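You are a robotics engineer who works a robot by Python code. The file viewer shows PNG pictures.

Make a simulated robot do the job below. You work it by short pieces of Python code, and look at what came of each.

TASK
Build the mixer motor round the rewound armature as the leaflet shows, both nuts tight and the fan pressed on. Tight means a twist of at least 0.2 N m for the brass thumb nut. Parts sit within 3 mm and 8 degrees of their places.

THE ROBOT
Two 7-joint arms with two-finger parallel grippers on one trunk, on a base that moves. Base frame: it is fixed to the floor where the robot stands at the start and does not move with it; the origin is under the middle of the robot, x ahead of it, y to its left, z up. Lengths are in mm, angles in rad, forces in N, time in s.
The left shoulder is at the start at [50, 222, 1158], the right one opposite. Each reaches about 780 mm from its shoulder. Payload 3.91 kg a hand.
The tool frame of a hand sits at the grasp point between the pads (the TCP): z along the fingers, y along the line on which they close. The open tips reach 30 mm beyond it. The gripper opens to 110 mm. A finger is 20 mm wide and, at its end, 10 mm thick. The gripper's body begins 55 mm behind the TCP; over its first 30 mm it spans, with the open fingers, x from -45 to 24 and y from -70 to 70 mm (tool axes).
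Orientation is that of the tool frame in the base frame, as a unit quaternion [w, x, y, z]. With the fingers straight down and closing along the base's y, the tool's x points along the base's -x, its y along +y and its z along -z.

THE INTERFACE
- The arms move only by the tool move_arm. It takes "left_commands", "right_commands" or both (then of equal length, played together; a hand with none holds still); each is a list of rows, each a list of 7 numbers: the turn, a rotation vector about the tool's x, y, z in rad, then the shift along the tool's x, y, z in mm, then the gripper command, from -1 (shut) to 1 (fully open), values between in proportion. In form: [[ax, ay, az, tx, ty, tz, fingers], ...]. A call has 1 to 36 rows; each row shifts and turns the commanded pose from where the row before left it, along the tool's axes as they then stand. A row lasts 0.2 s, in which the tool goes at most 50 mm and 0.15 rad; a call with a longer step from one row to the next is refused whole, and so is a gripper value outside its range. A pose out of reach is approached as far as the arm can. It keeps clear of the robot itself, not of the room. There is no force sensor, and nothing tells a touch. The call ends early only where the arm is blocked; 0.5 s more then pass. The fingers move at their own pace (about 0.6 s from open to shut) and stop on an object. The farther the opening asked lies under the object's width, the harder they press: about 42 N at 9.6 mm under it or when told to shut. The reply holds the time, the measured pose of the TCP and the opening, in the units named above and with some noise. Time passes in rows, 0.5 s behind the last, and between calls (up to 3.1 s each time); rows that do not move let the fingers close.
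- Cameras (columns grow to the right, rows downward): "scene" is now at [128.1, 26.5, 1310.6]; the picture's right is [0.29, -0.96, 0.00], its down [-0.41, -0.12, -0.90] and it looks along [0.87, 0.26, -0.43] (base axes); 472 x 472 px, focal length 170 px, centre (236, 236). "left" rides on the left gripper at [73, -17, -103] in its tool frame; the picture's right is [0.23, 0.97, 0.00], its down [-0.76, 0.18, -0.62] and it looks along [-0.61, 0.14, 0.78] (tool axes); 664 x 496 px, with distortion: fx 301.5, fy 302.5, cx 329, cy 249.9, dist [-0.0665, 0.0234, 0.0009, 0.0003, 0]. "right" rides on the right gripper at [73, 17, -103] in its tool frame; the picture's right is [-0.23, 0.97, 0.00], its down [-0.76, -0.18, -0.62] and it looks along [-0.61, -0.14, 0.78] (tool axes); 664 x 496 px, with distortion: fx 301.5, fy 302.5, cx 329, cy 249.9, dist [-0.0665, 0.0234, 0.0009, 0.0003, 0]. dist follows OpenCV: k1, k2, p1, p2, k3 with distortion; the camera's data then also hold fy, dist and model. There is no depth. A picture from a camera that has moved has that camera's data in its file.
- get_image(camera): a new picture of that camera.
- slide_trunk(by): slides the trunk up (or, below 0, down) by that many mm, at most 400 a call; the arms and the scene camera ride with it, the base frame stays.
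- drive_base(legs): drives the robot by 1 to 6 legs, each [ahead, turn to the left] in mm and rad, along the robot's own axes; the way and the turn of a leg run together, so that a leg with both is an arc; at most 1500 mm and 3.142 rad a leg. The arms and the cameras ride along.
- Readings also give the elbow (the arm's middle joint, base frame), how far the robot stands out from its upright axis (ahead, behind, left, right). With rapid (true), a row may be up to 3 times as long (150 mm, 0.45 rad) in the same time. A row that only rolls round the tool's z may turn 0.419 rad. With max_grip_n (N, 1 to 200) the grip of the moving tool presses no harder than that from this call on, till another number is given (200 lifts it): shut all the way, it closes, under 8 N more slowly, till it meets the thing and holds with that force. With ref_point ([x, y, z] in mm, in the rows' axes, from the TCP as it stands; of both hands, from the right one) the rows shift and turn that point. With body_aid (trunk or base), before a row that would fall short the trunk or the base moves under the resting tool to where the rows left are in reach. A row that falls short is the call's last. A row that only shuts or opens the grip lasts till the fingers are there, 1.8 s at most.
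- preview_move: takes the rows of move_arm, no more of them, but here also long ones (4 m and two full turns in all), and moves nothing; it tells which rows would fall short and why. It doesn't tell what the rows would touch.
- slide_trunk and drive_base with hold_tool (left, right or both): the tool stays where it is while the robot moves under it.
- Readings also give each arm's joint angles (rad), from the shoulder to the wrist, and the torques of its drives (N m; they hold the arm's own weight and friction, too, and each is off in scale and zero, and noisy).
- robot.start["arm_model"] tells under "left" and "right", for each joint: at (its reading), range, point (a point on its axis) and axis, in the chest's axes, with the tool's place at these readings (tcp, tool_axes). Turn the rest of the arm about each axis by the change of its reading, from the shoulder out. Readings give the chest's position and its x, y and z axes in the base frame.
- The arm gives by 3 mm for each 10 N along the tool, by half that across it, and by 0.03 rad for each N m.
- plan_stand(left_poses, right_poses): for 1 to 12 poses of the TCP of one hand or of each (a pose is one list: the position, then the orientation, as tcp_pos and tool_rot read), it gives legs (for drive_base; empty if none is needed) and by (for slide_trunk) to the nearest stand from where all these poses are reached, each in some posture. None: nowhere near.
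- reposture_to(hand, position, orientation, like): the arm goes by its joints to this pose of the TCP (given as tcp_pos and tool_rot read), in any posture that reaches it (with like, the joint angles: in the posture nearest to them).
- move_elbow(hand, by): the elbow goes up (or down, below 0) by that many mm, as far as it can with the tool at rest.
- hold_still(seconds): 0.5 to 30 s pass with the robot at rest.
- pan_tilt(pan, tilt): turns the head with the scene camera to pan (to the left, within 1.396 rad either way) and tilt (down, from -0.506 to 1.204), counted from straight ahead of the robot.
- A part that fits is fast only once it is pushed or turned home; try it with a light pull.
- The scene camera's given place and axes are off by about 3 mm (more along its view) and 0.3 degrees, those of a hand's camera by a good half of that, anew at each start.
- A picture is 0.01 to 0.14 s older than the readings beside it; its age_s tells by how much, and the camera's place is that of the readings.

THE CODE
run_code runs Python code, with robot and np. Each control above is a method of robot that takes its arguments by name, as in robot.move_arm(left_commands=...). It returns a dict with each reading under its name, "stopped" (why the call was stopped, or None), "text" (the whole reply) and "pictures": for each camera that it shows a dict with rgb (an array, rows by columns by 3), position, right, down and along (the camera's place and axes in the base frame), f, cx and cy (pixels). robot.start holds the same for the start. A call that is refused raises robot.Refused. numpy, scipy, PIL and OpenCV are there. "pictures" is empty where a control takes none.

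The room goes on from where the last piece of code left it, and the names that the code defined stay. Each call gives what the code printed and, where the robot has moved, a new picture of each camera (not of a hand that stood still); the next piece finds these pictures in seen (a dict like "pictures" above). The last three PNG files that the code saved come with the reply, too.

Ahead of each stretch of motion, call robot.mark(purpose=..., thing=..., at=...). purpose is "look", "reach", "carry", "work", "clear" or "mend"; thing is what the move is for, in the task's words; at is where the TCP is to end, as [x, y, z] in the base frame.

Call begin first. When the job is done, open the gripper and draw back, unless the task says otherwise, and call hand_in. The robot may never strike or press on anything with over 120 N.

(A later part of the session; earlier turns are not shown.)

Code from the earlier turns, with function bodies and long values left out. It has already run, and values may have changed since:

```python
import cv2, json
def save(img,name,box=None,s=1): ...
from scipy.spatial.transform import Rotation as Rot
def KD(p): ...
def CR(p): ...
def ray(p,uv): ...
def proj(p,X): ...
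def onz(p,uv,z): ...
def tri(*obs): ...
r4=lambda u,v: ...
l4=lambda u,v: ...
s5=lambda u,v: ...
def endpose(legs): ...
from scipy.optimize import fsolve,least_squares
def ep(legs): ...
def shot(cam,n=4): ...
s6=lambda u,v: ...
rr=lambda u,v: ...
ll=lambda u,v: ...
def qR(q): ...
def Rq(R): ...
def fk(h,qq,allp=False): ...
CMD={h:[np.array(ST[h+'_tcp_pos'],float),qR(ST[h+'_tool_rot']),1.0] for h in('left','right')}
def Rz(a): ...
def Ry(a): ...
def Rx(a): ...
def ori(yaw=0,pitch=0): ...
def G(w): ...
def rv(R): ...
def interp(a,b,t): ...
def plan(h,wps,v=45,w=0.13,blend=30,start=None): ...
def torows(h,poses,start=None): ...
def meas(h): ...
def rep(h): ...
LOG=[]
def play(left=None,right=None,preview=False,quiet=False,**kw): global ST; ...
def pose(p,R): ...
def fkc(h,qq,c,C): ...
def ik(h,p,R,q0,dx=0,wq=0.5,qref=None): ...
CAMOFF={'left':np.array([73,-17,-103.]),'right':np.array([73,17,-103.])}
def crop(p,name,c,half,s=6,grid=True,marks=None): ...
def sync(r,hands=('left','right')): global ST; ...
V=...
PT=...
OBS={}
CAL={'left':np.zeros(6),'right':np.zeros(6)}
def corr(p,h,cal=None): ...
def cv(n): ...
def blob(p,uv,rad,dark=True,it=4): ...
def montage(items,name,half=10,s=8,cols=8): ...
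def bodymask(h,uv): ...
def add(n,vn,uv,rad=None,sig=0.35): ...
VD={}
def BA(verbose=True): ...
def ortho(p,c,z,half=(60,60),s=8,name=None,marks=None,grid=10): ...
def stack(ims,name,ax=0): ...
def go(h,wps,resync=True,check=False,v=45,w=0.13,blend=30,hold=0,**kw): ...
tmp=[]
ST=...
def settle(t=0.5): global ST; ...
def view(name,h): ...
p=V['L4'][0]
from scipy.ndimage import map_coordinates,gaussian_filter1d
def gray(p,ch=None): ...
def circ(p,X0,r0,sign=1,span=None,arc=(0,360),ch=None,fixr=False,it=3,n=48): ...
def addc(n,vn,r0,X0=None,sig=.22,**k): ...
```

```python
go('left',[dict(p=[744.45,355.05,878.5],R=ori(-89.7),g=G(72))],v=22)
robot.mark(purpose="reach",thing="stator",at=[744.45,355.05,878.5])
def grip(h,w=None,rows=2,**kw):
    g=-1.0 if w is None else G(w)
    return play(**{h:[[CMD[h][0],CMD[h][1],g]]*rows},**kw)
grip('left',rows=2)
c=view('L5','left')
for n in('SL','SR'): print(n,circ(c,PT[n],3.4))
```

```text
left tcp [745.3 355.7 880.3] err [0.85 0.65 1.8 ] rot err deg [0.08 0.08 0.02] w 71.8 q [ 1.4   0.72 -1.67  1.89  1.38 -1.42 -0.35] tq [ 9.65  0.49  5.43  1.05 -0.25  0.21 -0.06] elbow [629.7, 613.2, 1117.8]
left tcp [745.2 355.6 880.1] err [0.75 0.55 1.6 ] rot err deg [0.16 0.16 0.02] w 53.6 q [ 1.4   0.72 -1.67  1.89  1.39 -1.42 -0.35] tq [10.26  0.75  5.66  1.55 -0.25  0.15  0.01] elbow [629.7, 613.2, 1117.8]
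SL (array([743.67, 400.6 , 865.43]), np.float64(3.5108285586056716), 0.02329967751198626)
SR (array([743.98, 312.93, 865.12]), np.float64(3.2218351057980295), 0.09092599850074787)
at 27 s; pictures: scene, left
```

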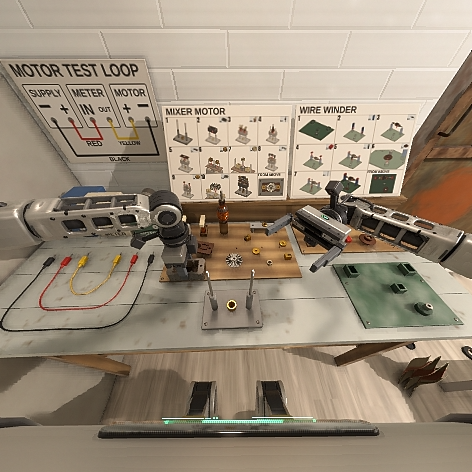

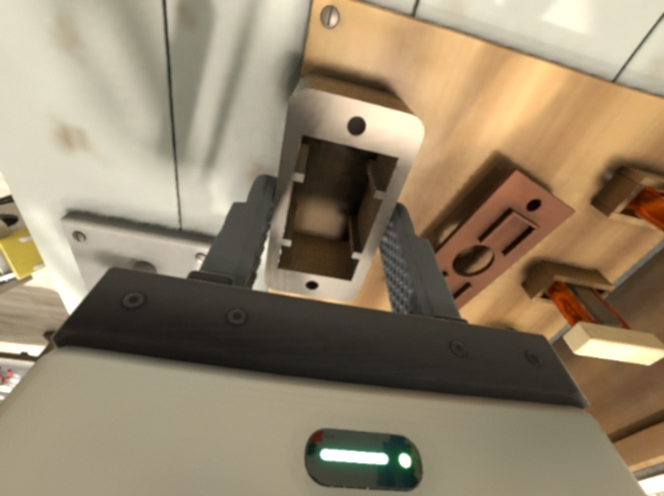

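```python
p=V['L5'][0];c4=cv('L4');c5=cv('L5')
for n,r0 in(('PL',3.4),('tFL',3.4),('sFL',3.4)):
    for cc in (c4,c5): print(n,circ(cc,PT[n],r0,sign=1 if n=='PL' else 0,fixr=n!='PL'))
stack([ortho(cc,[726.6,430.3],830,(10,10),16,grid=5,marks=[PT['tFL']]) for cc in(c4,c5)]+[ortho(cc,PT['sFL'],833.8,(10,10),16,grid=5,marks=[PT['sFL']]) for cc in(c4,c5)],'a.png',1)
ortho(c5,[745,355],865.3,(45,70),8,'b.png',marks=[PT['SL'],PT['SR']]);
for l in LOG[-3:]: print(l['chest position'],l['left_tcp_pos'],fkc('left',l['left_joint angles'],np.array(l['chest position']),np.array(l['chest axes']).T)[0])
```

```text
PL (array([848.56, 379.35, 849.09]), np.float64(3.536744829688442), 0.09957825613147135)
PL (array([846.98, 381.15, 849.09]), np.float64(3.5692161752743474), 0.07157169033481794)
tFL (array([726.03, 429.97, 830.05]), 3.4, 0.55948863964627)
tFL (array([725.13, 431.51, 830.05]), 3.4, 0.5641299970691883)
sFL (array([595.66, 286.84, 833.78]), 3.4, 0.6985630181482856)
sFL (array([594.75, 287.59, 833.78]), 3.4, 0.8495199646793519)
[336.4, 218.2, 1159.1] [742.8, 356.0, 922.8] [742.66 355.85 922.76]
[336.5, 218.2, 1159.1] [745.3, 355.7, 880.3] [744.95 354.44 879.66]
[336.3, 218.2, 1159.1] [745.2, 355.6, 880.1] [744.27 355.02 878.89]
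at 27 s; pictures: a.png, b.png
```

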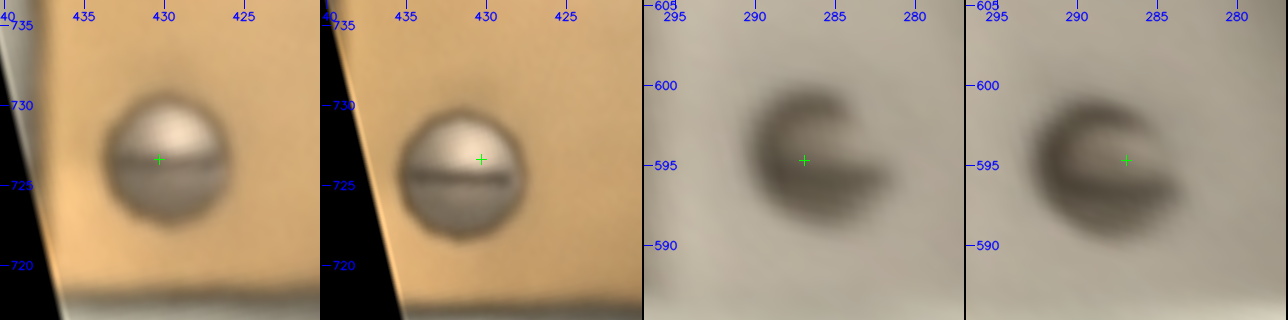

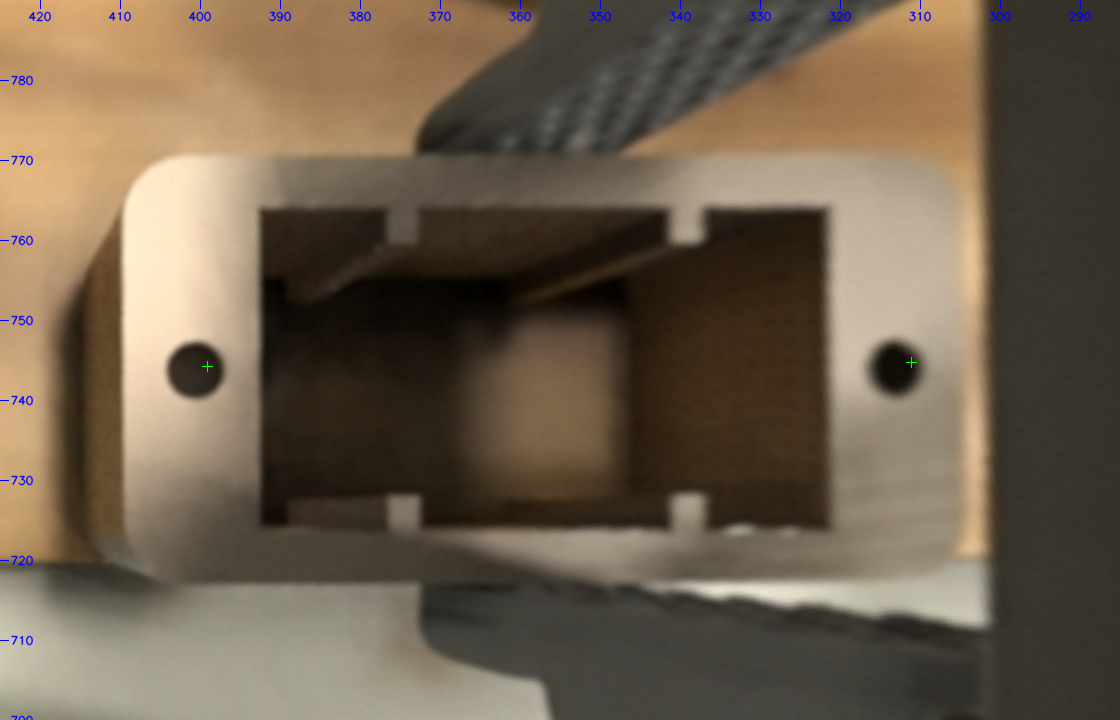

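```python
def tool_of(vn):
    p=V[vn][0];return p['tcp'],p['R']
c5=cv('L5');tp,tR=tool_of('L5')
hs=[circ(c5,[*PT[n][:2],864.9],3.4)[0] for n in('SL','SR')];print(hs,np.linalg.norm(hs[0]-hs[1]))
HOLE5=[proj(c5,x) for x in hs];print(HOLE5,[tR.T@(x-tp) for x in hs])
robot.mark(purpose="carry",thing="stator",at=[635,221.5,957])
go('left',[dict(p=[744.5,355,930],v=30,b=20),dict(p=[735,340,1080],b=50),dict(p=[635.2,221.4,1082],b=15),dict(p=[635.2,221.4,1064],R=ori(-89.7),v=15)],check=True,v=40,hold=2)
c=view('L6','left');o=view('OB2','right')
```

```text
[array([743.75, 400.47, 864.9 ]), array([744.01, 312.71, 864.9 ])] 87.7564184936279
[array([356.09, 125.68]), array([311.6 , 284.85])] [array([44.83, -1.15, 15.33]), array([-42.92,  -1.39,  15.08])]
left tcp [ 636.4  220.1 1064.2] err [ 1.2 -1.3  0.2] rot err deg [-0.24  0.08  0.19] w 53.6 q [ 1.76  0.3  -1.42  2.04  1.83 -1.67  0.22] tq [10.49  1.63  7.02 -1.23 -0.29  0.18 -0.05] elbow [675.0, 503.8, 1218.5]
at 30 s; pictures: scene, right, left
```

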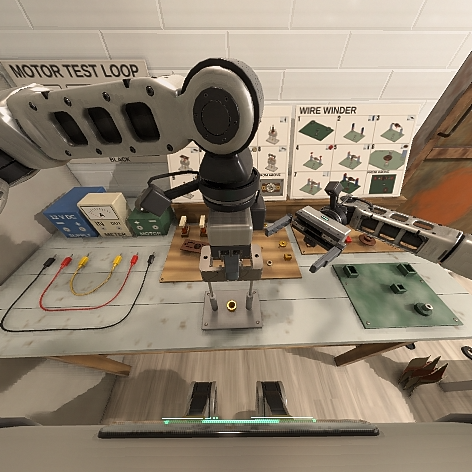

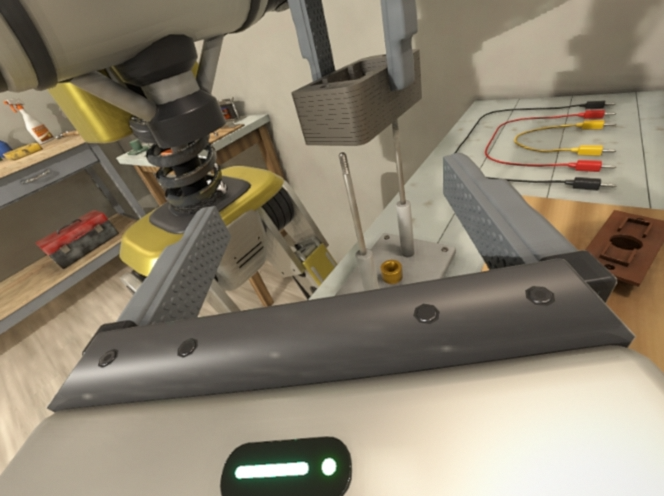

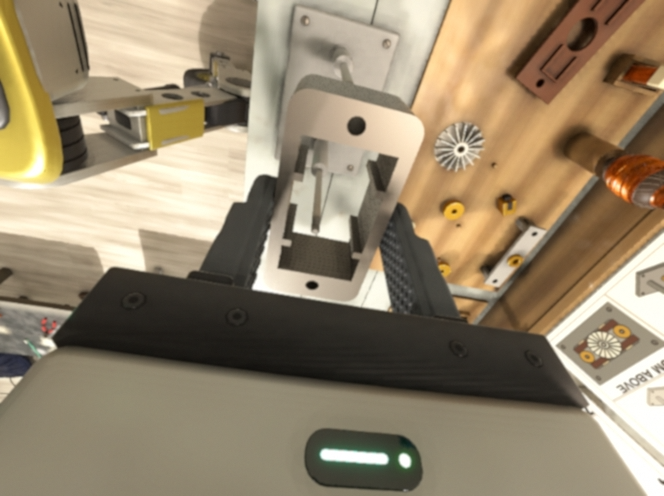

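```python
c=cv('L6')
names=['sFL','sBL','sBR','stL','stR','pR','fan','nut1','PR','brL','brR']
montage([(n,V['L6'][0],proj(c,PT[n]),[proj(c,PT[n])]) for n in names],'a.png',12,10,6)
crop(V['OB2'][0],'b.png',(360,125),(75,75),8);
```

```text
b.png origin 285 50 scale 8
at 30 s; pictures: a.png, b.png
```

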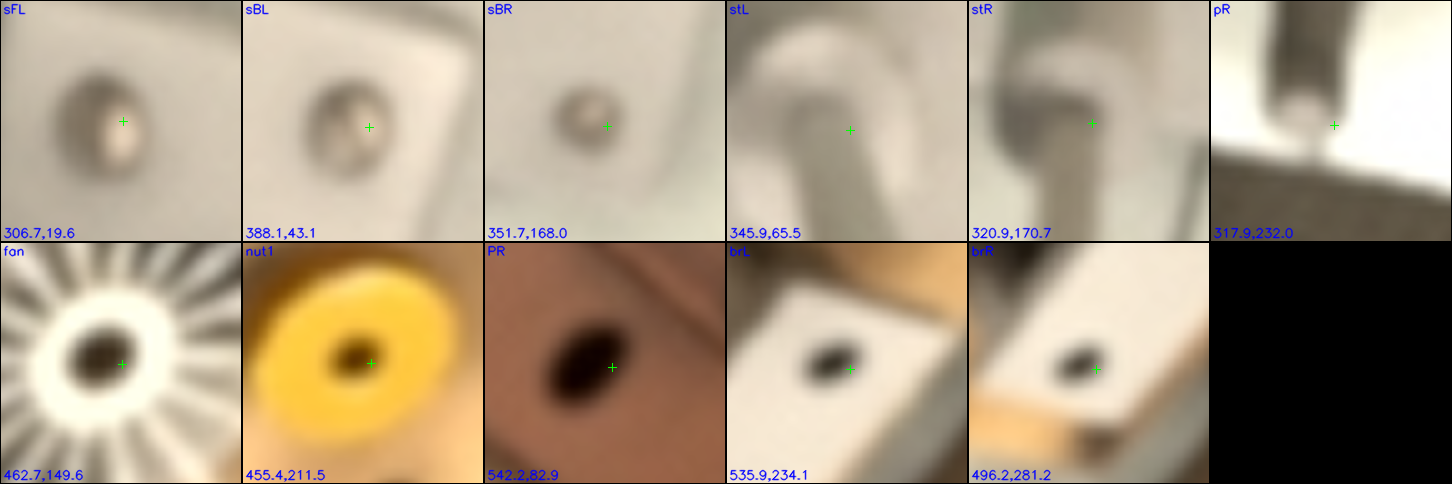

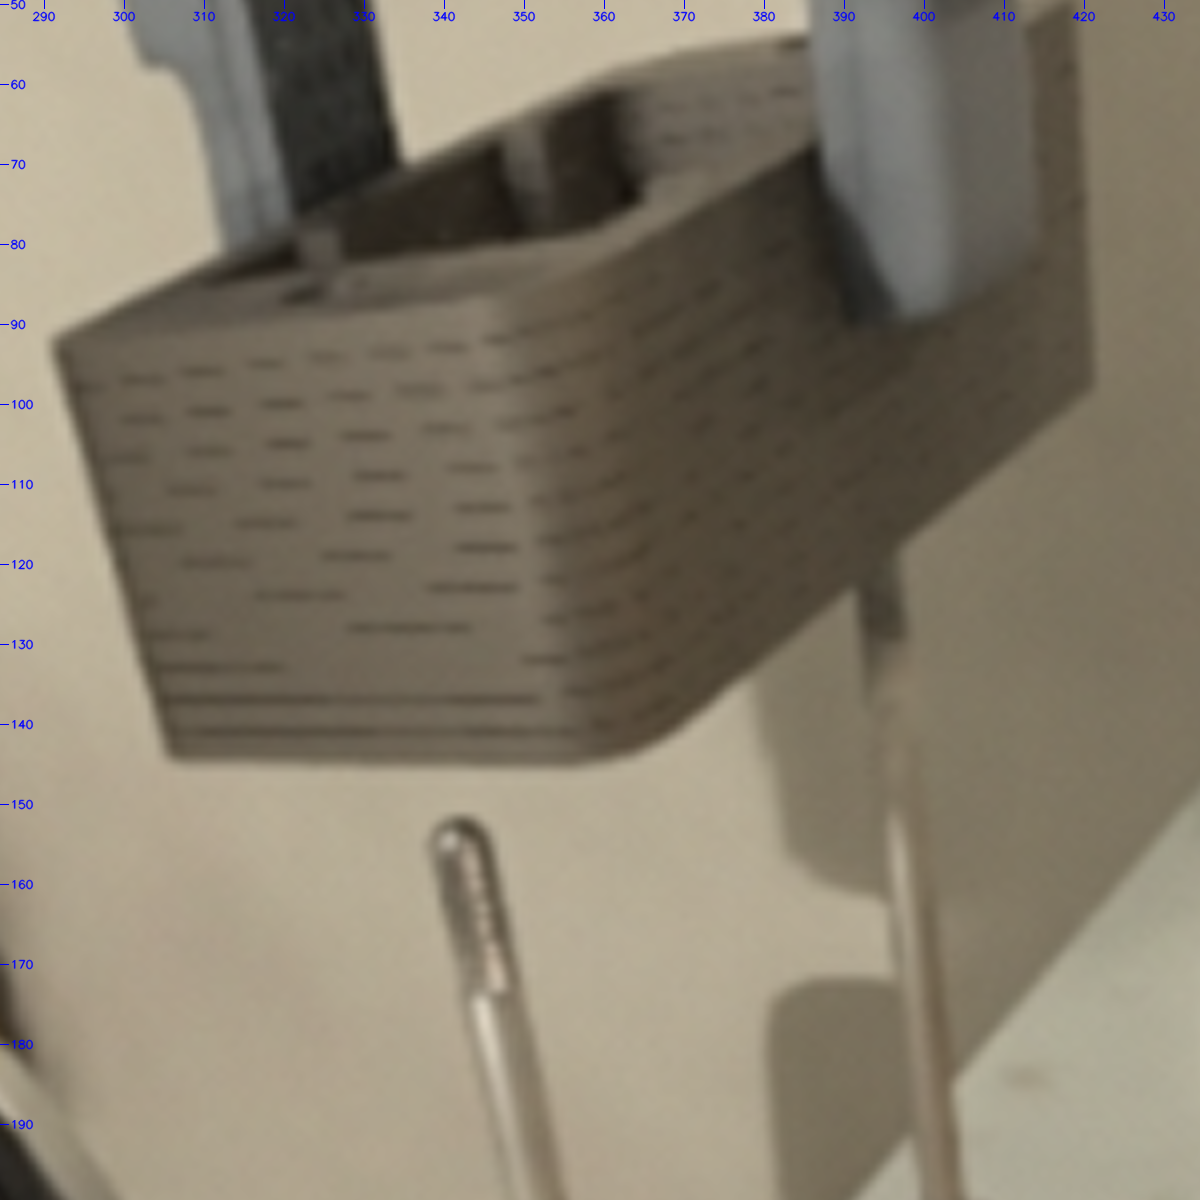

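```python
for n,uv in [('sFL',(304.7,20.2)),('sBL',(386.1,43.4)),('sBR',(349.8,167.5)),('stL',(343.5,65.0)),('stR',(318.9,170.2)),('pR',(315.0,231.2))]: add(n,'L6',uv,sig=.4)
for n,uv in [('fan',(460.6,148.8)),('PR',(539.7,82.6)),('brL',(534.0,233.5)),('brR',(494.4,280.8))]: print(addc(n,'L6',3.3,onz(cv('L6'),uv,PT[n][2])))
add('nut1','L6',(453.8,211.1),sig=.3)
addc('PL','L5',3.4,[847,381.1,PT['PL'][2]]);add('tFL','L5',proj(cv('L5'),[725.6,431.4,830.05]),sig=.6);add('tFL','L4',proj(cv('L4'),[726.5,429.8,830.05]),sig=.6)
add('sFL','L5',proj(cv('L5'),[595.2,288.0,833.8]),sig=.7);add('sFL','L4',proj(cv('L4'),[595.8,286.5,833.8]),sig=.7)
addc('SL','L5',3.4,[743.7,400.5,865.3],sig=.7);addc('SR','L5',3.3,[744,312.8,865.3],sig=.7)
add('pR','OB1',(341.95,153.6),sig=.3)
FR=np.array([634.8,222.6,0.005,1002.3,905.5,849.5,833.8,39,64.]) # cx,cy,yaw,z tip,z step,z bearing,z screw,sx,sy
def fpt(F,x,y,z): c,s=np.cos(F[2]),np.sin(F[2]);return np.array([F[0]+c*x-s*y,F[1]+s*x+c*y,z])
def frame_pts(F):
    return dict(pL=fpt(F,0,44,F[3]),pR=fpt(F,0,-44,F[3]),stL=fpt(F,0,44,F[4]),stR=fpt(F,0,-44,F[4]),brg=fpt(F,0,0,F[5]),sFL=fpt(F,-F[7],F[8],F[6]),sBL=fpt(F,F[7],F[8],F[6]),sBR=fpt(F,F[7],-F[8],F[6]),sFR=fpt(F,-F[7],-F[8],F[6]))
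PRI=np.array([.7,.7,.7,2,2,2])
PAIRS=[('SL','SR'),('PL','PR'),('brL','brR')]
def fproj(Rc,pos,p,X):
    Xc=(X-pos)@Rc;K,D=KD(p);x=Xc[:,0]/Xc[:,2];y=Xc[:,1]/Xc[:,2];r2=x*x+y*y;k=1+D[0]*r2+D[1]*r2*r2
    return np.stack([K[0,0]*(x*k+2*D[2]*x*y+D[3]*(r2+2*x*x))+K[0,2],K[1,1]*(y*k+D[2]*(r2+2*y*y)+2*D[3]*x*y)+K[1,2]],1)
def BA(verbose=()):
    global FR
    fn=list(frame_pts(FR));cnt={}
    for (n,vn) in OBS: cnt[n]=cnt.get(n,0)+1
    names=[n for n in cnt if cnt[n]>=2 and n not in fn];alln=fn+names;vs=sorted({vn for (n,vn) in OBS if n in alln})
    for n in names:
        if n not in PT: PT[n]=tri(*[(cv(vn),o[0]) for (m,vn),o in OBS.items() if m==n])[0]
    k0=21+6*len(vs)
    x0=np.r_[CAL['left'],CAL['right'],FR,np.concatenate([VD.get(v,np.zeros(6)) for v in vs]),np.concatenate([PT[n] for n in names])]
    byv={}
    for vn in vs:
        L=[(alln.index(n),o) for (n,v2),o in OBS.items() if v2==vn and n in alln]
        byv[vn]=([i for i,o in L],np.array([o[0] for i,o in L]),np.array([o[1] for i,o in L])[:,None],CR(V[vn][0]))
    def f(x,full=False):
        cal={'left':x[:6],'right':x[6:12]};dv=x[21:k0].reshape(-1,6);X=np.vstack([list(frame_pts(x[12:21]).values()),x[k0:].reshape(-1,3)]);res=[];out={}
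        for j,vn in enumerate(vs):
            p,h=V[vn];c=cal[h]+dv[j];idx,uv,sg,R=byv[vn]
            e=fproj(R@cv2.Rodrigues(c[3:]*1e-3)[0],p['position']+R@c[:3],p,X[idx])-uv;res.append((e/sg).ravel())
            if full: out.update({(alln[i],vn):d for i,d in zip(idx,e)})
        if full: return out
        for a,b in PAIRS:
            d=X[alln.index(a)]-X[alln.index(b)];res.append([(np.linalg.norm(d)-88)/.1,d[2]/.1])
        pr=np.array([1.5,1.5,2.5,3,3,3.])
        return np.r_[np.concatenate(res),x[:6]/pr,x[6:12]/pr,(dv/PRI).ravel()]
    s=least_squares(f,x0,loss='soft_l1',f_scale=2.5,x_scale='jac');x=s.x
    CAL['left'],CAL['right']=x[:6].copy(),x[6:12].copy();FR=x[12:21].copy();PT.update(frame_pts(FR))
    sd=np.sqrt(np.diag(np.linalg.inv(s.jac.T@s.jac)))
    for j,vn in enumerate(vs): VD[vn]=x[21+6*j:27+6*j].copy()
    for i,n in enumerate(names):
        PT[n]=x[k0+3*i:k0+3*i+3].copy()
        if verbose is True or n in verbose: print(n,PT[n],'sd',sd[k0+3*i:k0+3*i+3],cnt[n])
    print('FR',FR,'yaw deg',np.degrees(FR[2]).round(2),'sd',sd[12:21]);print('CAL',CAL,'sd',sd[:12]);out=f(x,True)
    print('rms',np.sqrt(np.mean([v**2 for v in out.values()])).round(3),'big',{k:v for k,v in out.items() if np.linalg.norm(v)>0.8})
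def cv(n):
    p,h=V[n];return corr(p,h,CAL[h]+VD.get(n,0))
BA(True);print({k:v.round(1) for k,v in VD.items()})
```

```text
(array([784.43, 213.02, 840.45]), np.float64(3.5064855168857196), 0.09113765242592624)
(array([823.29, 293.88, 848.82]), np.float64(3.2934934678607264), 0.09845945659470778)
(array([923.99, 141.03, 856.81]), np.float64(2.7025611752104672), 0.23311317564771675)
(array([921.  ,  53.47, 856.78]), np.float64(2.8125809546174714), 0.21256868716580088)
SR [744.68 311.42 864.98] sd [0.48 0.57 0.7 ] 7
SL [744.27 399.38 864.99] sd [0.47 0.57 0.7 ] 9
PR [825.76 294.86 848.79] sd [0.54 0.62 0.76] 5
PL [848.71 379.85 848.8 ] sd [0.54 0.63 0.76] 6
fan [786.93 213.59 840.29] sd [0.57 0.64 0.82] 5
brL [927.11 141.48 856.49] sd [0.74 0.77 0.89] 5
nut1 [816.29 139.44 842.29] sd [0.83 0.82 1.29] 3
spc [771.96 100.57 836.82] sd [0.77 0.76 1.12] 3
brR [924.34  53.53 856.48] sd [0.77 0.78 0.89] 3
tFL [726.52 430.57 829.7 ] sd [0.51 0.58 1.03] 8
FR [ 634.71  223.13    0.01 1002.3   905.18  848.63  833.12   38.87   63.86] yaw deg 0.35 sd [0.5  0.56 0.   0.67 0.69 0.88 0.77 0.18 0.2 ]
CAL {'left': array([-0.22, -0.84, -3.3 ,  2.14, -1.48, -1.67]), 'right': array([ 0.12, -0.44,  2.42, -4.12, -0.36,  0.32])} sd [0.53 0.72 0.64 1.51 1.31 1.47 0.76 0.67 0.78 1.72 1.29 1.39]
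rms 0.215 big {('sBL', 'L3'): array([0.61, 0.81]), ('brg', 'L3'): array([-0.48, -0.95])}
{'L0': array([-0.1, -0.3,  0. ,  1.2, -0.1, -0.1]), 'L1': array([-0.5,  0.3, -0.2, -0.6, -1.2, -1.9]), 'L2': array([-0.4,  0. ,  0. ,  0.5, -1. ,  0.8]), 'L3': array([-0. , -0.2,  0.3, -0. ,  0.3, -1.5]), 'LB': array([ 0.3,  0.4,  0.3, -1.2,  0.6,  0. ]), 'OB0': array([-0.5, -0.3,  0.3, -1. , -2.3,  0.8]), 'OB1': array([-0.1,  0.5,  0.1, -1.2,  0.4, -0. ]), 'R0': array([ 0.1,  0. , -0.1,  0.8,  0.2, -0.2]), 'R1': array([ 0.3, -0.7, -0.4,  1. ,  0.8, -0.4]), 'L4': array([ 0.1, -0.6, -0.3,  0.6, -1.3,  0.1]), 'L5': array([ 0.1,  0.8,  0.1, -0.8,  0.6,  1.2]), 'L6': array([ 0.8, -0.2, -0.1,  0.2,  2.2,  0.5])}
at 30 s; pictures: none, as the robot has not moved
```

```python
def loc(vn,obs):
    "single view pose from fixed marks; obs: {name:(uv,sig)}"
    p,h=V[vn];R=CR(p);X=np.array([PT[n] for n in obs]);uv=np.array([o[0] for o in obs.values()]);sg=np.array([o[1] for o in obs.values()])[:,None]
    def f(d):
        c=CAL[h]+d;return np.r_[((fproj(R@cv2.Rodrigues(c[3:]*1e-3)[0],p['position']+R@c[:3],p,X)-uv)/sg).ravel(),d/PRI]
    s=least_squares(f,np.zeros(6),loss='soft_l1',f_scale=2.5);VD[vn]=s.x
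    print('loc',vn,s.x,'res',dict(zip(obs,(s.fun[:-6].reshape(-1,2)*sg).round(1).tolist())));return cv(vn)
def truetool(vn):
    "tool pose implied by the localised camera"
    p,h=V[vn];a=corr(p,h);b=cv(vn);D=CR(b)@CR(a).T
    return b['position']+D@(p['tcp']-a['position']),D@p['R']
tp5,R5=truetool('L5');hs=[circ(cv('L5'),[*PT[n][:2],865.0],3.4)[0] for n in('SL','SR')];print(hs,np.linalg.norm(hs[0]-hs[1]))
HT=[R5.T@(x-tp5) for x in hs];print('holes in tool',HT)
tp,R=truetool('L6');print('true tool',tp,np.degrees(rv(R@R5.T)))
H=[circ(cv('L6'),tp+R@x,3.4)[0] for x in HT];print(H,[tp+R@x for x in HT],np.linalg.norm(H[0]-H[1]))
print('posts',PT['pL'],PT['pR'],'offs',H[0]-PT['pL'],H[1]-PT['pR'])
o=loc('OB2',{n:OBS[(n,'OB1')] for n in('pL','pR','stL','stR','brg','sFL','sBL')})
def circle(c,r,n=40): t=np.linspace(0,2*np.pi,n);return np.array(c)+r*np.stack([np.cos(t),np.sin(t),0*t],1)
def rrect(c,yaw,a,b,r,z):
    P=[]
    for k,(sx,sy) in enumerate([(1,1),(-1,1),(-1,-1),(1,-1)]):
        for t in np.linspace(k*np.pi/2,(k+1)*np.pi/2,6): P.append([sx*(a-r)+r*np.cos(t),sy*(b-r)+r*np.sin(t),0])
    P=np.array(P+P[:1])@Rz(yaw).T;return P+[c[0],c[1],z]
cc=(H[0]+H[1])/2;yw=np.arctan2(-(H[0]-H[1])[0],(H[0]-H[1])[1]);print(cc,np.degrees(yw))
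crop(V['OB2'][0],'b.png',(360,115),(75,65),8,marks=[proj(o,H[0]),proj(o,H[1]),proj(o,rrect(cc,yw,27,53,9,cc[2])),proj(o,rrect(cc,yw,27,53,9,cc[2]-36)),proj(o,PT['pR'])]);
```

```text
[array([744.46, 399.5 , 865.  ]), array([744.7 , 311.49, 865.  ])] 88.0081772859884
holes in tool [array([44.59, -0.88, 15.69]), array([-43.42,  -1.08,  15.49])]
true tool [ 637.36  220.55 1064.16] [-0.34 -0.11  0.25]
[array([ 635.28,  263.23, 1048.31]), array([ 635.72,  174.91, 1048.83])] [array([ 636.07,  265.07, 1048.31]), array([ 636.7 ,  177.07, 1048.83])] 88.31333968519893
posts [ 634.44  267.13 1002.3 ] [ 634.98  179.13 1002.3 ] offs [ 0.84 -3.91 46.01] [ 0.73 -4.22 46.53]
loc OB2 [-0.22  0.42  0.04 -1.25  0.39  0.34] res {'pL': [0.2, 0.1], 'pR': [-0.1, 0.0], 'stL': [0.2, 0.3], 'stR': [0.0, -0.2], 'brg': [-0.2, -0.0], 'sFL': [0.3, 0.2], 'sBL': [0.1, -0.1]}
[ 635.5   219.07 1048.57] 0.28446209348980084
b.png origin 285 50 scale 8
at 30 s; pictures: b.png
```

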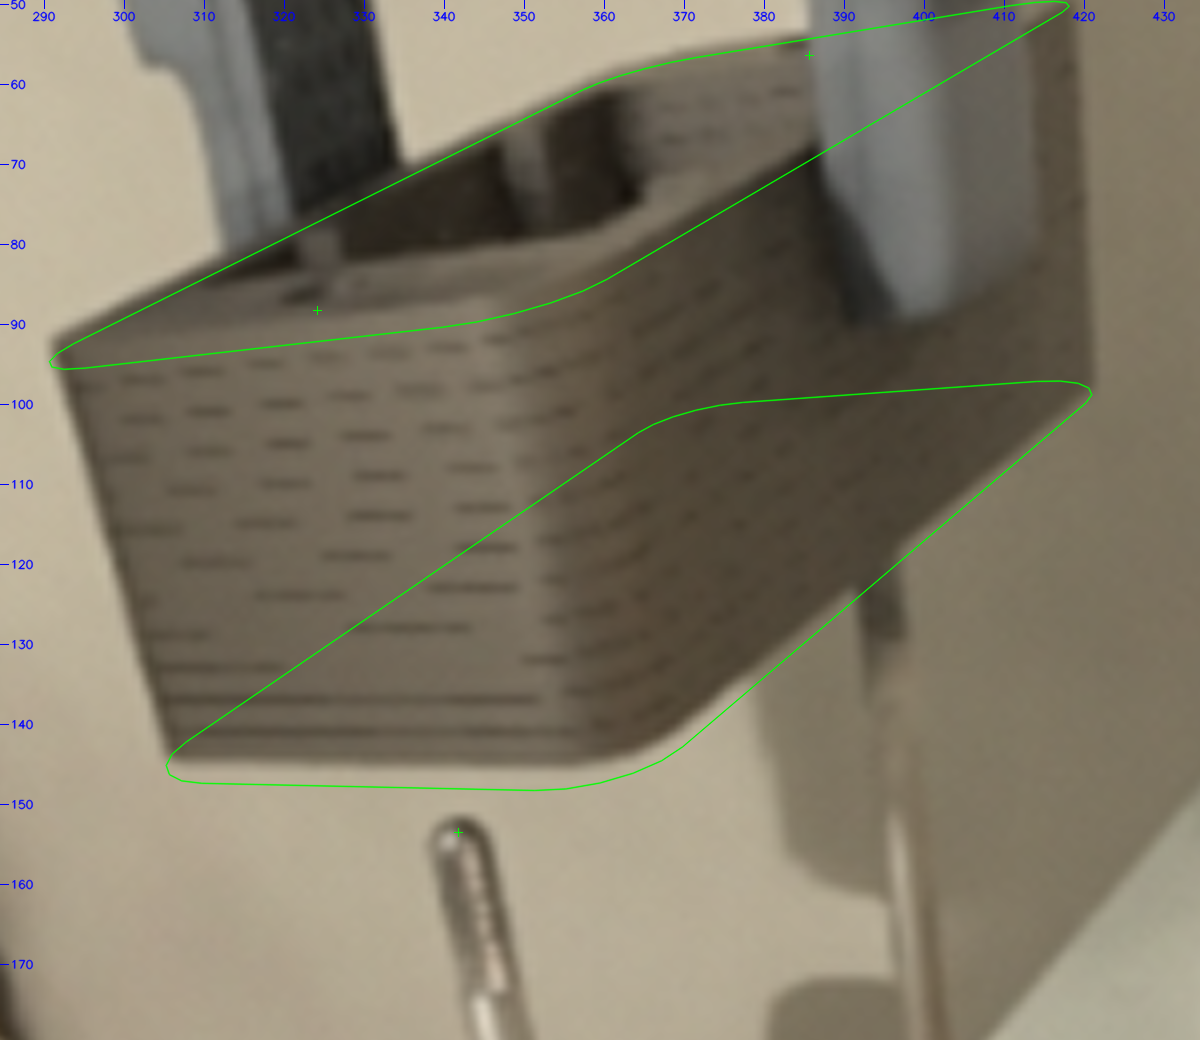

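```python
for vn in('L4','L5','L6'):
    p=V[vn][0];print(vn,p['R'].T@(p['position']-p['tcp']),np.degrees(rv(p['R'].T@CR(p))),p['age_s'])
for vn,h,st in(('L0','left',robot.start),('R0','right',robot.start)):
    p=V[vn][0];R=qR(st[h+'_tool_rot']);print(vn,R.T@(p['position']-st[h+'_tcp_pos']),np.degrees(rv(R.T@CR(p))))
p=V['OB2'][0];print(p['R'].T@(p['position']-p['tcp']),np.degrees(rv(p['R'].T@CR(p))))
print(HOLE5,[proj(cv('L6'),x) for x in H])
for l in LOG[-5:]: print(l['clock'],l['right_tcp_pos'],l['right_tool_rot'],l['chest position'])
print([V[v][0]['position'] for v in('OB1','OB2')])
```

```text
L4 [  71.35  -16.45 -103.48] [-32.61 -25.75  73.79] 0.041
L5 [  72.89  -17.68 -101.84] [-32.55 -25.86  73.81] 0.029
L6 [  71.02  -18.44 -102.48] [-32.44 -25.83  73.93] 0.03
L0 [  72.   -16.1 -103.2] [-32.52 -25.91  73.78]
R0 [  70.23   16.47 -103.77] [-27.48 -34.63  98.7 ]
[  73.29   17.06 -103.19] [-27.37 -34.46  98.81]
[array([356.09, 125.68]), array([311.6 , 284.85])] [array([356.06, 125.65]), array([311.56, 284.85])]
15.0 [654.7, 82.9, 1013.0] [0.629, -0.326, -0.627, -0.325] [296.8, 220.2, 1160.3]
24.1 [695.6, 80.8, 1013.3] [0.629, -0.327, -0.627, -0.325] [336.4, 218.2, 1159.1]
26.5 [695.6, 80.9, 1013.5] [0.629, -0.325, -0.627, -0.324] [336.5, 218.2, 1159.1]
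27.3 [695.5, 80.9, 1013.6] [0.629, -0.326, -0.627, -0.324] [336.3, 218.2, 1159.1]
30.0 [695.9, 80.9, 1013.5] [0.629, -0.326, -0.627, -0.324] [337.0, 218.1, 1160.1]
[array([ 769.4,    6.6, 1086.7]), array([ 769.7,    6.6, 1086.6])]
at 30 s; pictures: none, as the robot has not moved
```

```python
TC={'L0':robot.start['left_tcp_pos'],'R0':robot.start['right_tcp_pos'],'L1':[708.6,574.6,1142.3],'R1':[691.4,130.6,1202.2],'LB':[891.4,242.6,1068.3],'OB0':[654.7,82.9,1013.0],'OB1':[695.6,80.9,1013.5],'L2':[747.7,574.0,1142.9],'L3':[700.5,349.7,1090.7]}
for vn,t in TC.items(): V[vn][0]['tcp']=np.array(t,float)
MOUNT={'left':Rot.from_rotvec(np.radians([-32.53,-25.84,73.83])).as_matrix(),'right':Rot.from_rotvec(np.radians([-27.42,-34.55,98.76])).as_matrix()}
for vn,(p,h) in V.items():
    p.setdefault('given',np.array(p['position'],float));Rt=CR(p)@MOUNT[h].T;p['R']=Rt
    print(vn,h,Rt.T@(p['given']-p['tcp']))
    p['position']=p['tcp']+Rt@CAMOFF[h]
VD.clear()
BA(True);print({k:v.round(1) for k,v in VD.items()})
```

```text
L0 left [  71.91  -16.17 -103.25]
R0 right [  70.07   16.44 -103.88]
L1 left [  72.43  -16.79 -103.18]
R1 right [  71.68   16.68 -105.79]
LB right [  73.38   16.4  -102.6 ]
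OB0 right [  73.24   18.22 -105.33]
OB1 right [  73.52   17.17 -103.08]
L2 left [  72.68  -17.21 -103.57]
L3 left [  72.01  -17.28 -102.58]
L4 left [  71.39  -16.19 -103.48]
L5 left [  72.85  -17.66 -101.88]
L6 left [  71.12  -18.61 -102.38]
OB2 right [  73.45   17.11 -103.06]
SR [744.63 311.46 864.4 ] sd [0.48 0.57 0.68] 7
SL [744.29 399.42 864.41] sd [0.47 0.56 0.69] 9
PR [825.58 294.87 848.34] sd [0.54 0.62 0.74] 5
PL [848.61 379.81 848.36] sd [0.53 0.63 0.74] 6
fan [786.73 213.72 839.82] sd [0.56 0.63 0.81] 5
brL [926.59 141.69 856.23] sd [0.74 0.77 0.88] 5
nut1 [815.9  139.65 842.01] sd [0.83 0.82 1.29] 3
spc [771.75 100.61 836.05] sd [0.77 0.76 1.11] 3
brR [923.64  53.73 856.24] sd [0.77 0.78 0.87] 3
tFL [726.59 430.59 829.23] sd [0.51 0.58 1.02] 8
FR [ 634.6   223.39    0.01 1001.81  904.69  847.94  832.6    38.86   63.82] yaw deg 0.31 sd [0.5  0.55 0.   0.65 0.68 0.88 0.75 0.18 0.2 ]
CAL {'left': array([-0.53, -0.77, -2.09,  1.76, -2.09, -1.18]), 'right': array([ 0.37,  0.17,  1.82, -4.42, -0.62,  1.66])} sd [0.53 0.71 0.63 1.51 1.31 1.46 0.75 0.66 0.77 1.71 1.29 1.4 ]
rms 0.219 big {('sBL', 'L3'): array([0.63, 0.78]), ('brg', 'L3'): array([-0.44, -1.04])}
{'L0': array([ 0.3, -0.2,  0.1,  0.5,  1.5, -0.1]), 'L1': array([-0.2,  0.3, -0.4, -0.6, -1.4, -1.6]), 'L2': array([-0.3, -0. , -0.3,  0.9, -1.8,  0.7]), 'L3': array([-0.1, -0.3,  0.4,  0.3,  0.2, -1.3]), 'L4': array([ 0.8,  0.3, -0.4, -0.5, -0.8,  0.6]), 'L5': array([-0.1, -0.2,  0.2,  0.3,  0.3,  1.2]), 'L6': array([-0.4, -0.1,  0.1, -0.1,  0.9, -0. ]), 'LB': array([-0.1, -0.2,  0.2,  0.1,  0.2,  0.4]), 'OB0': array([ 0.2, -0. , -0.1, -1.2, -0.4,  0.9]), 'OB1': array([-0.1, -0. ,  0.3, -0.2,  0.1, -0.5]), 'R0': array([-0. ,  0.3,  0.3, -0.2, -1.2,  0.6]), 'R1': array([ 0.1, -0.1, -0.5, -0.2,  1. , -0.5])}
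at 30 s; pictures: none, as the robot has not moved
```

```python
def view(name,h):
    p=dict(robot.get_image(camera=h)['pictures'][h]);p['tcp']=meas(h)[0];p['given']=np.array(p['position'],float)
    p['R']=CR(p)@MOUNT[h].T;p['position']=p['tcp']+p['R']@CAMOFF[h];V[name]=(p,h);VD.pop(name,None);return cv(name)
tp5,R5=truetool('L5');hs=[circ(cv('L5'),[*PT[n][:2],PT[n][2]],3.4)[0] for n in('SL','SR')];print(hs,np.linalg.norm(hs[0]-hs[1]))
HT=[R5.T@(x-tp5) for x in hs];print('holes in tool',HT)
tp,R=truetool('L6');print('true tool',tp,np.degrees(rv(R@R5.T)))
H=[circ(cv('L6'),tp+R@x,3.4)[0] for x in HT];print(H,[tp+R@x for x in HT],np.linalg.norm(H[0]-H[1]))
print('posts',PT['pL'],PT['pR'],'offs',H[0]-PT['pL'],H[1]-PT['pR'])
o=loc('OB2',{n:OBS[(n,'OB1')] for n in('pL','pR','stL','stR','brg','sFL','sBL')})
cc=(H[0]+H[1])/2;yw=np.arctan2(-(H[0]-H[1])[0],(H[0]-H[1])[1]);print(cc,np.degrees(yw))
print('tri holeR',tri((o,(322.7,86.4)),(cv('L6'),HOLE5[1])))
crop(V['OB2'][0],'b.png',(360,115),(75,65),8,marks=[proj(o,H[0]),proj(o,H[1]),proj(o,rrect(cc,yw,27,53,9,cc[2])),proj(o,rrect(cc,yw,27,53,9,cc[2]-36)),proj(o,PT['pR'])]);
```

```text
[array([744.53, 399.48, 864.41]), array([744.68, 311.44, 864.4 ])] 88.03565605474346
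holes in tool [array([43.81, -0.34, 15.53]), array([-44.23,  -0.64,  15.29])]
true tool [ 636.08  220.05 1064.07] [-0.33 -0.04  0.13]
[array([ 635.37,  263.82, 1048.41]), array([ 635.73,  175.77, 1048.91])] [array([ 635.39,  263.81, 1048.41]), array([ 635.75,  175.77, 1048.91])] 88.0545422045196
posts [ 634.37  267.39 1001.81] [ 634.84  179.39 1001.81] offs [ 1.01 -3.57 46.61] [ 0.89 -3.63 47.1 ]
loc OB2 [-0.31  0.01  0.2  -0.22  0.28 -0.19] res {'pL': [0.1, 0.2], 'pR': [-0.2, 0.0], 'stL': [0.2, 0.2], 'stR': [0.0, -0.4], 'brg': [-0.1, -0.1], 'sFL': [0.3, 0.1], 'sBL': [0.1, -0.2]}
[ 635.55  219.79 1048.66] 0.22994434892577553
tri holeR (array([ 635.21,  175.67, 1049.41]), array([0.67, 0.67]))
b.png origin 285 50 scale 8
at 30 s; pictures: b.png
```

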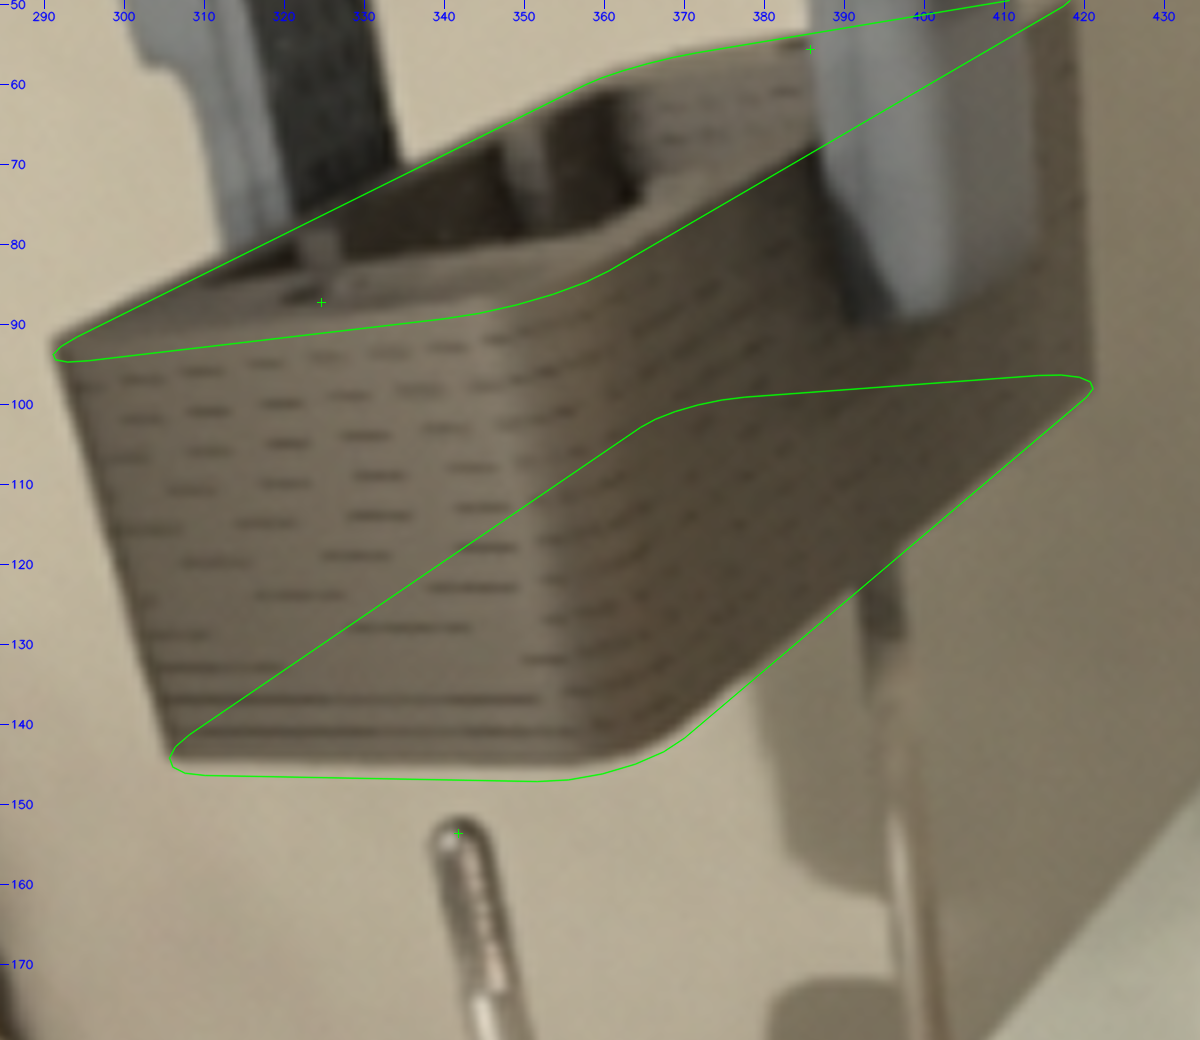

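```python
def rel(h,d=(0,0,0),rot=(0,0,0),g=None,v=8,hold=1,**kw):
    "shift (base axes) and turn (deg, base axes) from the commanded pose"
    w=dict(p=CMD[h][0]+np.array(d,float),R=Rot.from_rotvec(np.radians(rot)).as_matrix()@CMD[h][1])
    if g is not None: w['g']=g
    return go(h,[w],resync=False,v=v,hold=hold,**kw)
def track(vn,ref,names,half=9):
    "re-find marks of view ref in view vn by warped patch matching; returns obs dict"
    a=cv(ref);b=corr(V[vn][0],V[vn][1]);out={}
    for n in names:
        X=onz(a,OBS[(n,ref)][0],PT[n][2]) if (n,ref) in OBS else PT[n]
        s=5;A=ortho(a,X,X[2],(half,half),s,grid=0);B=ortho(b,X,X[2],(half+4,half+4),s,grid=0)
        m=cv2.matchTemplate(cv2.cvtColor(B,cv2.COLOR_RGB2GRAY).astype(np.float32),cv2.cvtColor(A,cv2.COLOR_RGB2GRAY).astype(np.float32),cv2.TM_CCOEFF_NORMED)
        i,j=np.unravel_index(m.argmax(),m.shape)
        if m.max()<.75 or not(0<i<m.shape[0]-1 and 0<j<m.shape[1]-1): print('lost',n,round(float(m.max()),2));continue
        di=.5*(m[i-1,j]-m[i+1,j])/(m[i-1,j]-2*m[i,j]+m[i+1,j]);dj=.5*(m[i,j-1]-m[i,j+1])/(m[i,j-1]-2*m[i,j]+m[i,j+1])
        Y=X+[-(i+di-4*s)/s,-(j+dj-4*s)/s,0];out[n]=(proj(b,Y),.3)
    return out
rel('left',(-0.7,3.5,-7),(0.33,0.04,0.05),v=5,hold=2)
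c=view('L7','left');o=view('OB3','right')
ob=track('L7','L6',['sFL','sBL','sBR','stL','stR','pR','fan','nut1','PR','brL','brR'],6);c=loc('L7',ob)
tp,R=truetool('L7');print('true tool',tp,np.degrees(rv(R@R5.T)))
H=[circ(c,tp+R@x,3.4)[0] for x in HT];print('offs',H[0]-PT['pL'],H[1]-PT['pR'])
o=loc('OB3',{n:OBS[(n,'OB1')] for n in('pL','pR','stL','stR','brg','sFL','sBL')})
cc=(H[0]+H[1])/2;yw=np.arctan2(-(H[0]-H[1])[0],(H[0]-H[1])[1])
crop(o,'b.png',(360,115),(75,65),8,marks=[proj(o,H[0]),proj(o,H[1]),proj(o,rrect(cc,yw,27,53,9,cc[2])),proj(o,rrect(cc,yw,27,53,9,cc[2]-35)),proj(o,PT['pR'])]);
```

```text
left tcp [ 635.4  223.9 1055.2] err [ 0.9 -1.  -1.8] rot err deg [-0.01  0.12  0.06] w 53.6 q [ 1.75  0.31 -1.43  2.05  1.82 -1.67  0.22] tq [10.97  1.45  7.38 -1.18 -0.15  0.15 -0.06] elbow [677.6, 504.7, 1214.5]
lost pR 0.36
loc L7 [ 0.47  1.45 -0.54  0.84  1.35 -0.52] res {'sFL': [0.0, -0.3], 'sBL': [-0.0, -0.3], 'sBR': [-0.1, 0.1], 'stL': [0.0, 0.7], 'stR': [0.1, 0.2], 'fan': [-0.1, 0.0], 'nut1': [-0.0, 0.0], 'PR': [0.2, -0.2], 'brL': [-0.0, -0.1], 'brR': [-0.1, 0.1]}
true tool [ 636.19  223.35 1056.46] [0.23 0.02 0.2 ]
offs [ 1.04 -0.12 39.42] [ 1.05 -0.19 39.06]
loc OB3 [-0.33 -0.04  0.16 -0.1   0.35 -0.33] res {'pL': [0.0, 0.2], 'pR': [-0.2, 0.0], 'stL': [0.2, 0.2], 'stR': [0.0, -0.4], 'brg': [-0.1, -0.1], 'sFL': [0.3, 0.1], 'sBL': [0.1, -0.2]}
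b.png origin 285 50 scale 8
at 31 s; pictures: scene, right, left, b.png
```

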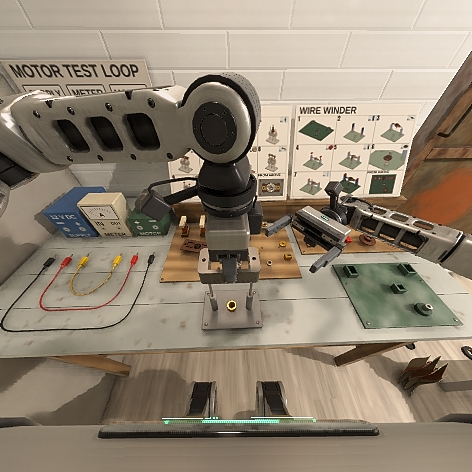

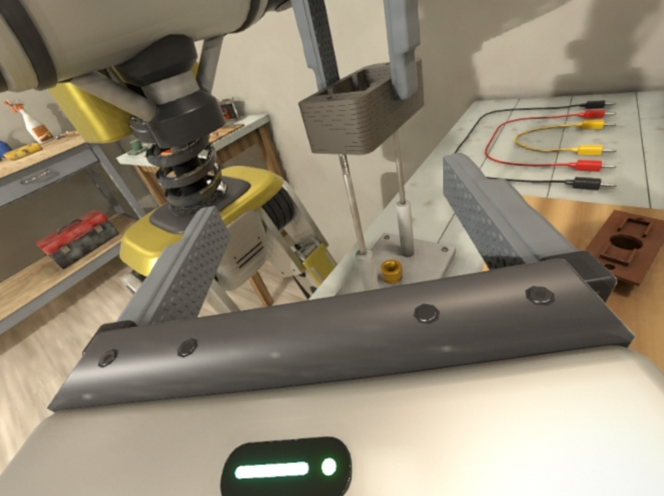

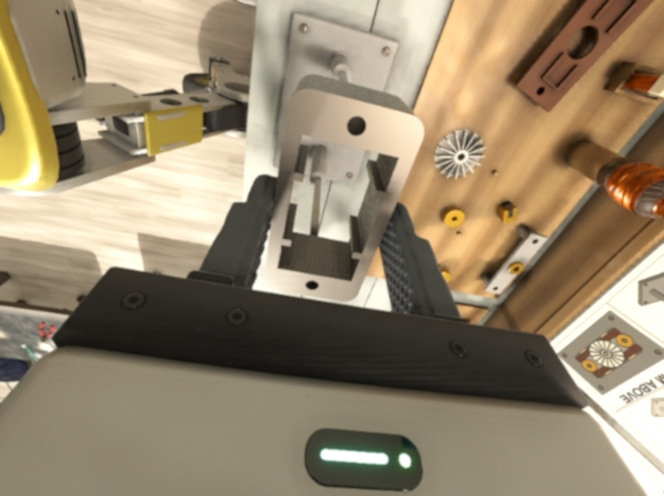

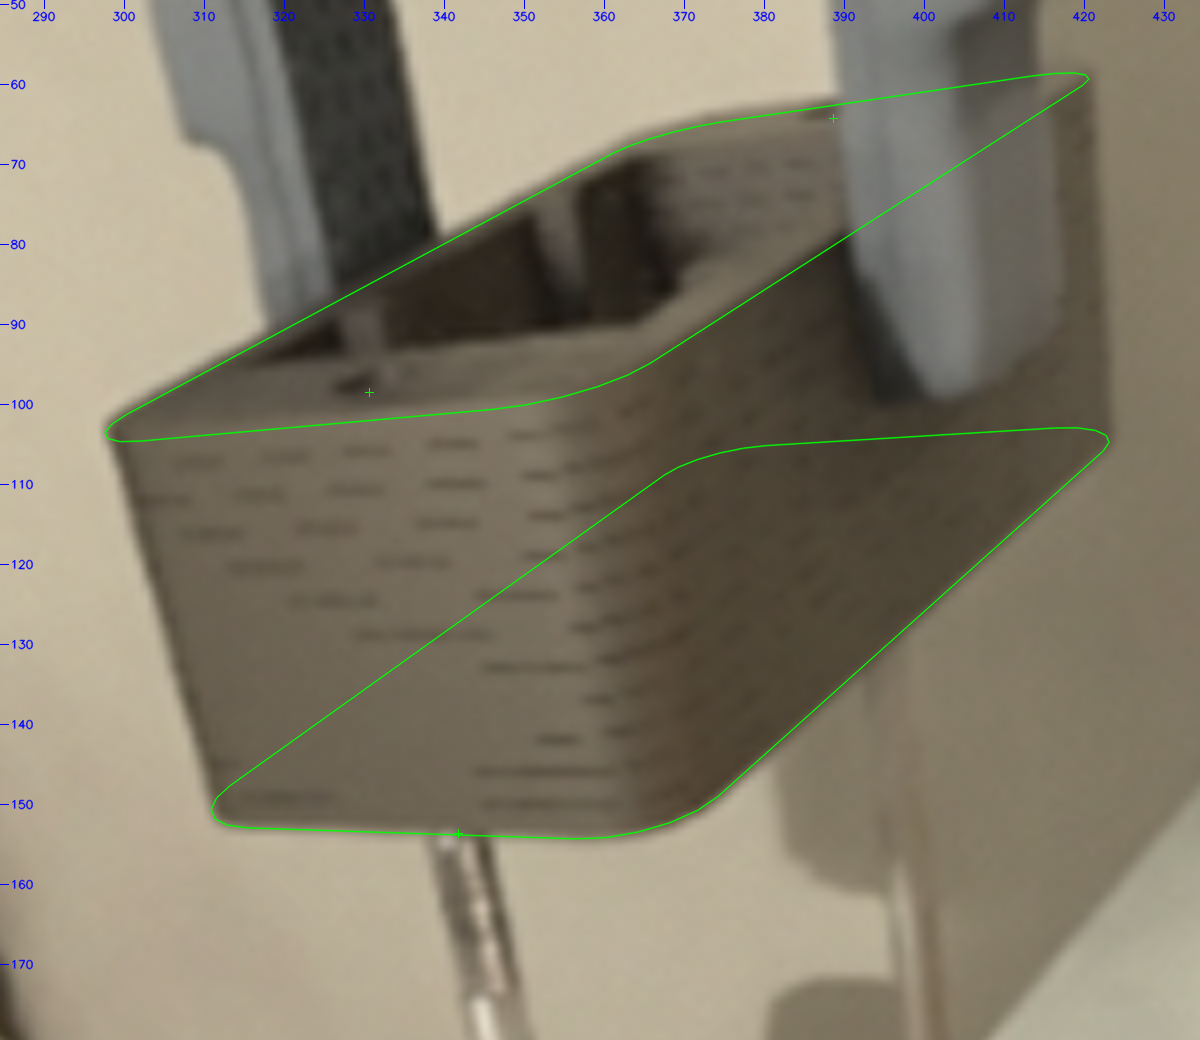

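```python
p0=CMD['left'][0].copy()
go('left',[dict(p=p0+[-0.9,0.1,-2],v=2,b=1),dict(p=p0+[-0.9,0.1,-14],v=4)],resync=False,hold=1)
c=view('L8','left');o=view('OB4','right')
ob=track('L8','L7',['sFL','sBL','sBR','stL','stR','fan','nut1','PR','brL','brR'],6);c=loc('L8',ob)
tp,R=truetool('L8');print('true tool',tp,np.degrees(rv(R@R5.T)))
H=[circ(c,tp+R@x,3.4)[0] for x in HT];print('offs',H[0]-PT['pL'],H[1]-PT['pR'],[proj(c,x) for x in H])
```

```text
left tcp [ 635.4  224.6 1041.5] err [ 1.8 -0.4 -1.5] rot err deg [-0.01  0.12  0.06] w 53.6 q [ 1.73  0.32 -1.46  2.07  1.78 -1.64  0.23] tq [10.83  1.41  7.4  -0.99 -0.22  0.16 -0.07] elbow [679.6, 505.9, 1206.0]
loc L8 [-0.18  0.92  0.6   0.48 -0.09  0.2 ] res {'sFL': [-0.0, -0.2], 'sBL': [0.1, 0.1], 'sBR': [0.0, -0.1], 'stL': [-0.1, 0.5], 'stR': [-0.1, -0.1], 'fan': [0.0, -0.0], 'nut1': [-0.1, -0.0], 'PR': [0.1, 0.1], 'brL': [0.1, -0.0], 'brR': [-0.0, -0.1]}
true tool [ 635.45  223.54 1041.57] [0.12 0.06 0.19]
offs [ 0.31  0.04 24.45] [ 0.28 -0.03 24.25] [array([356.05, 125.64]), array([311.56, 284.86])]
at 32 s; pictures: scene, left
```

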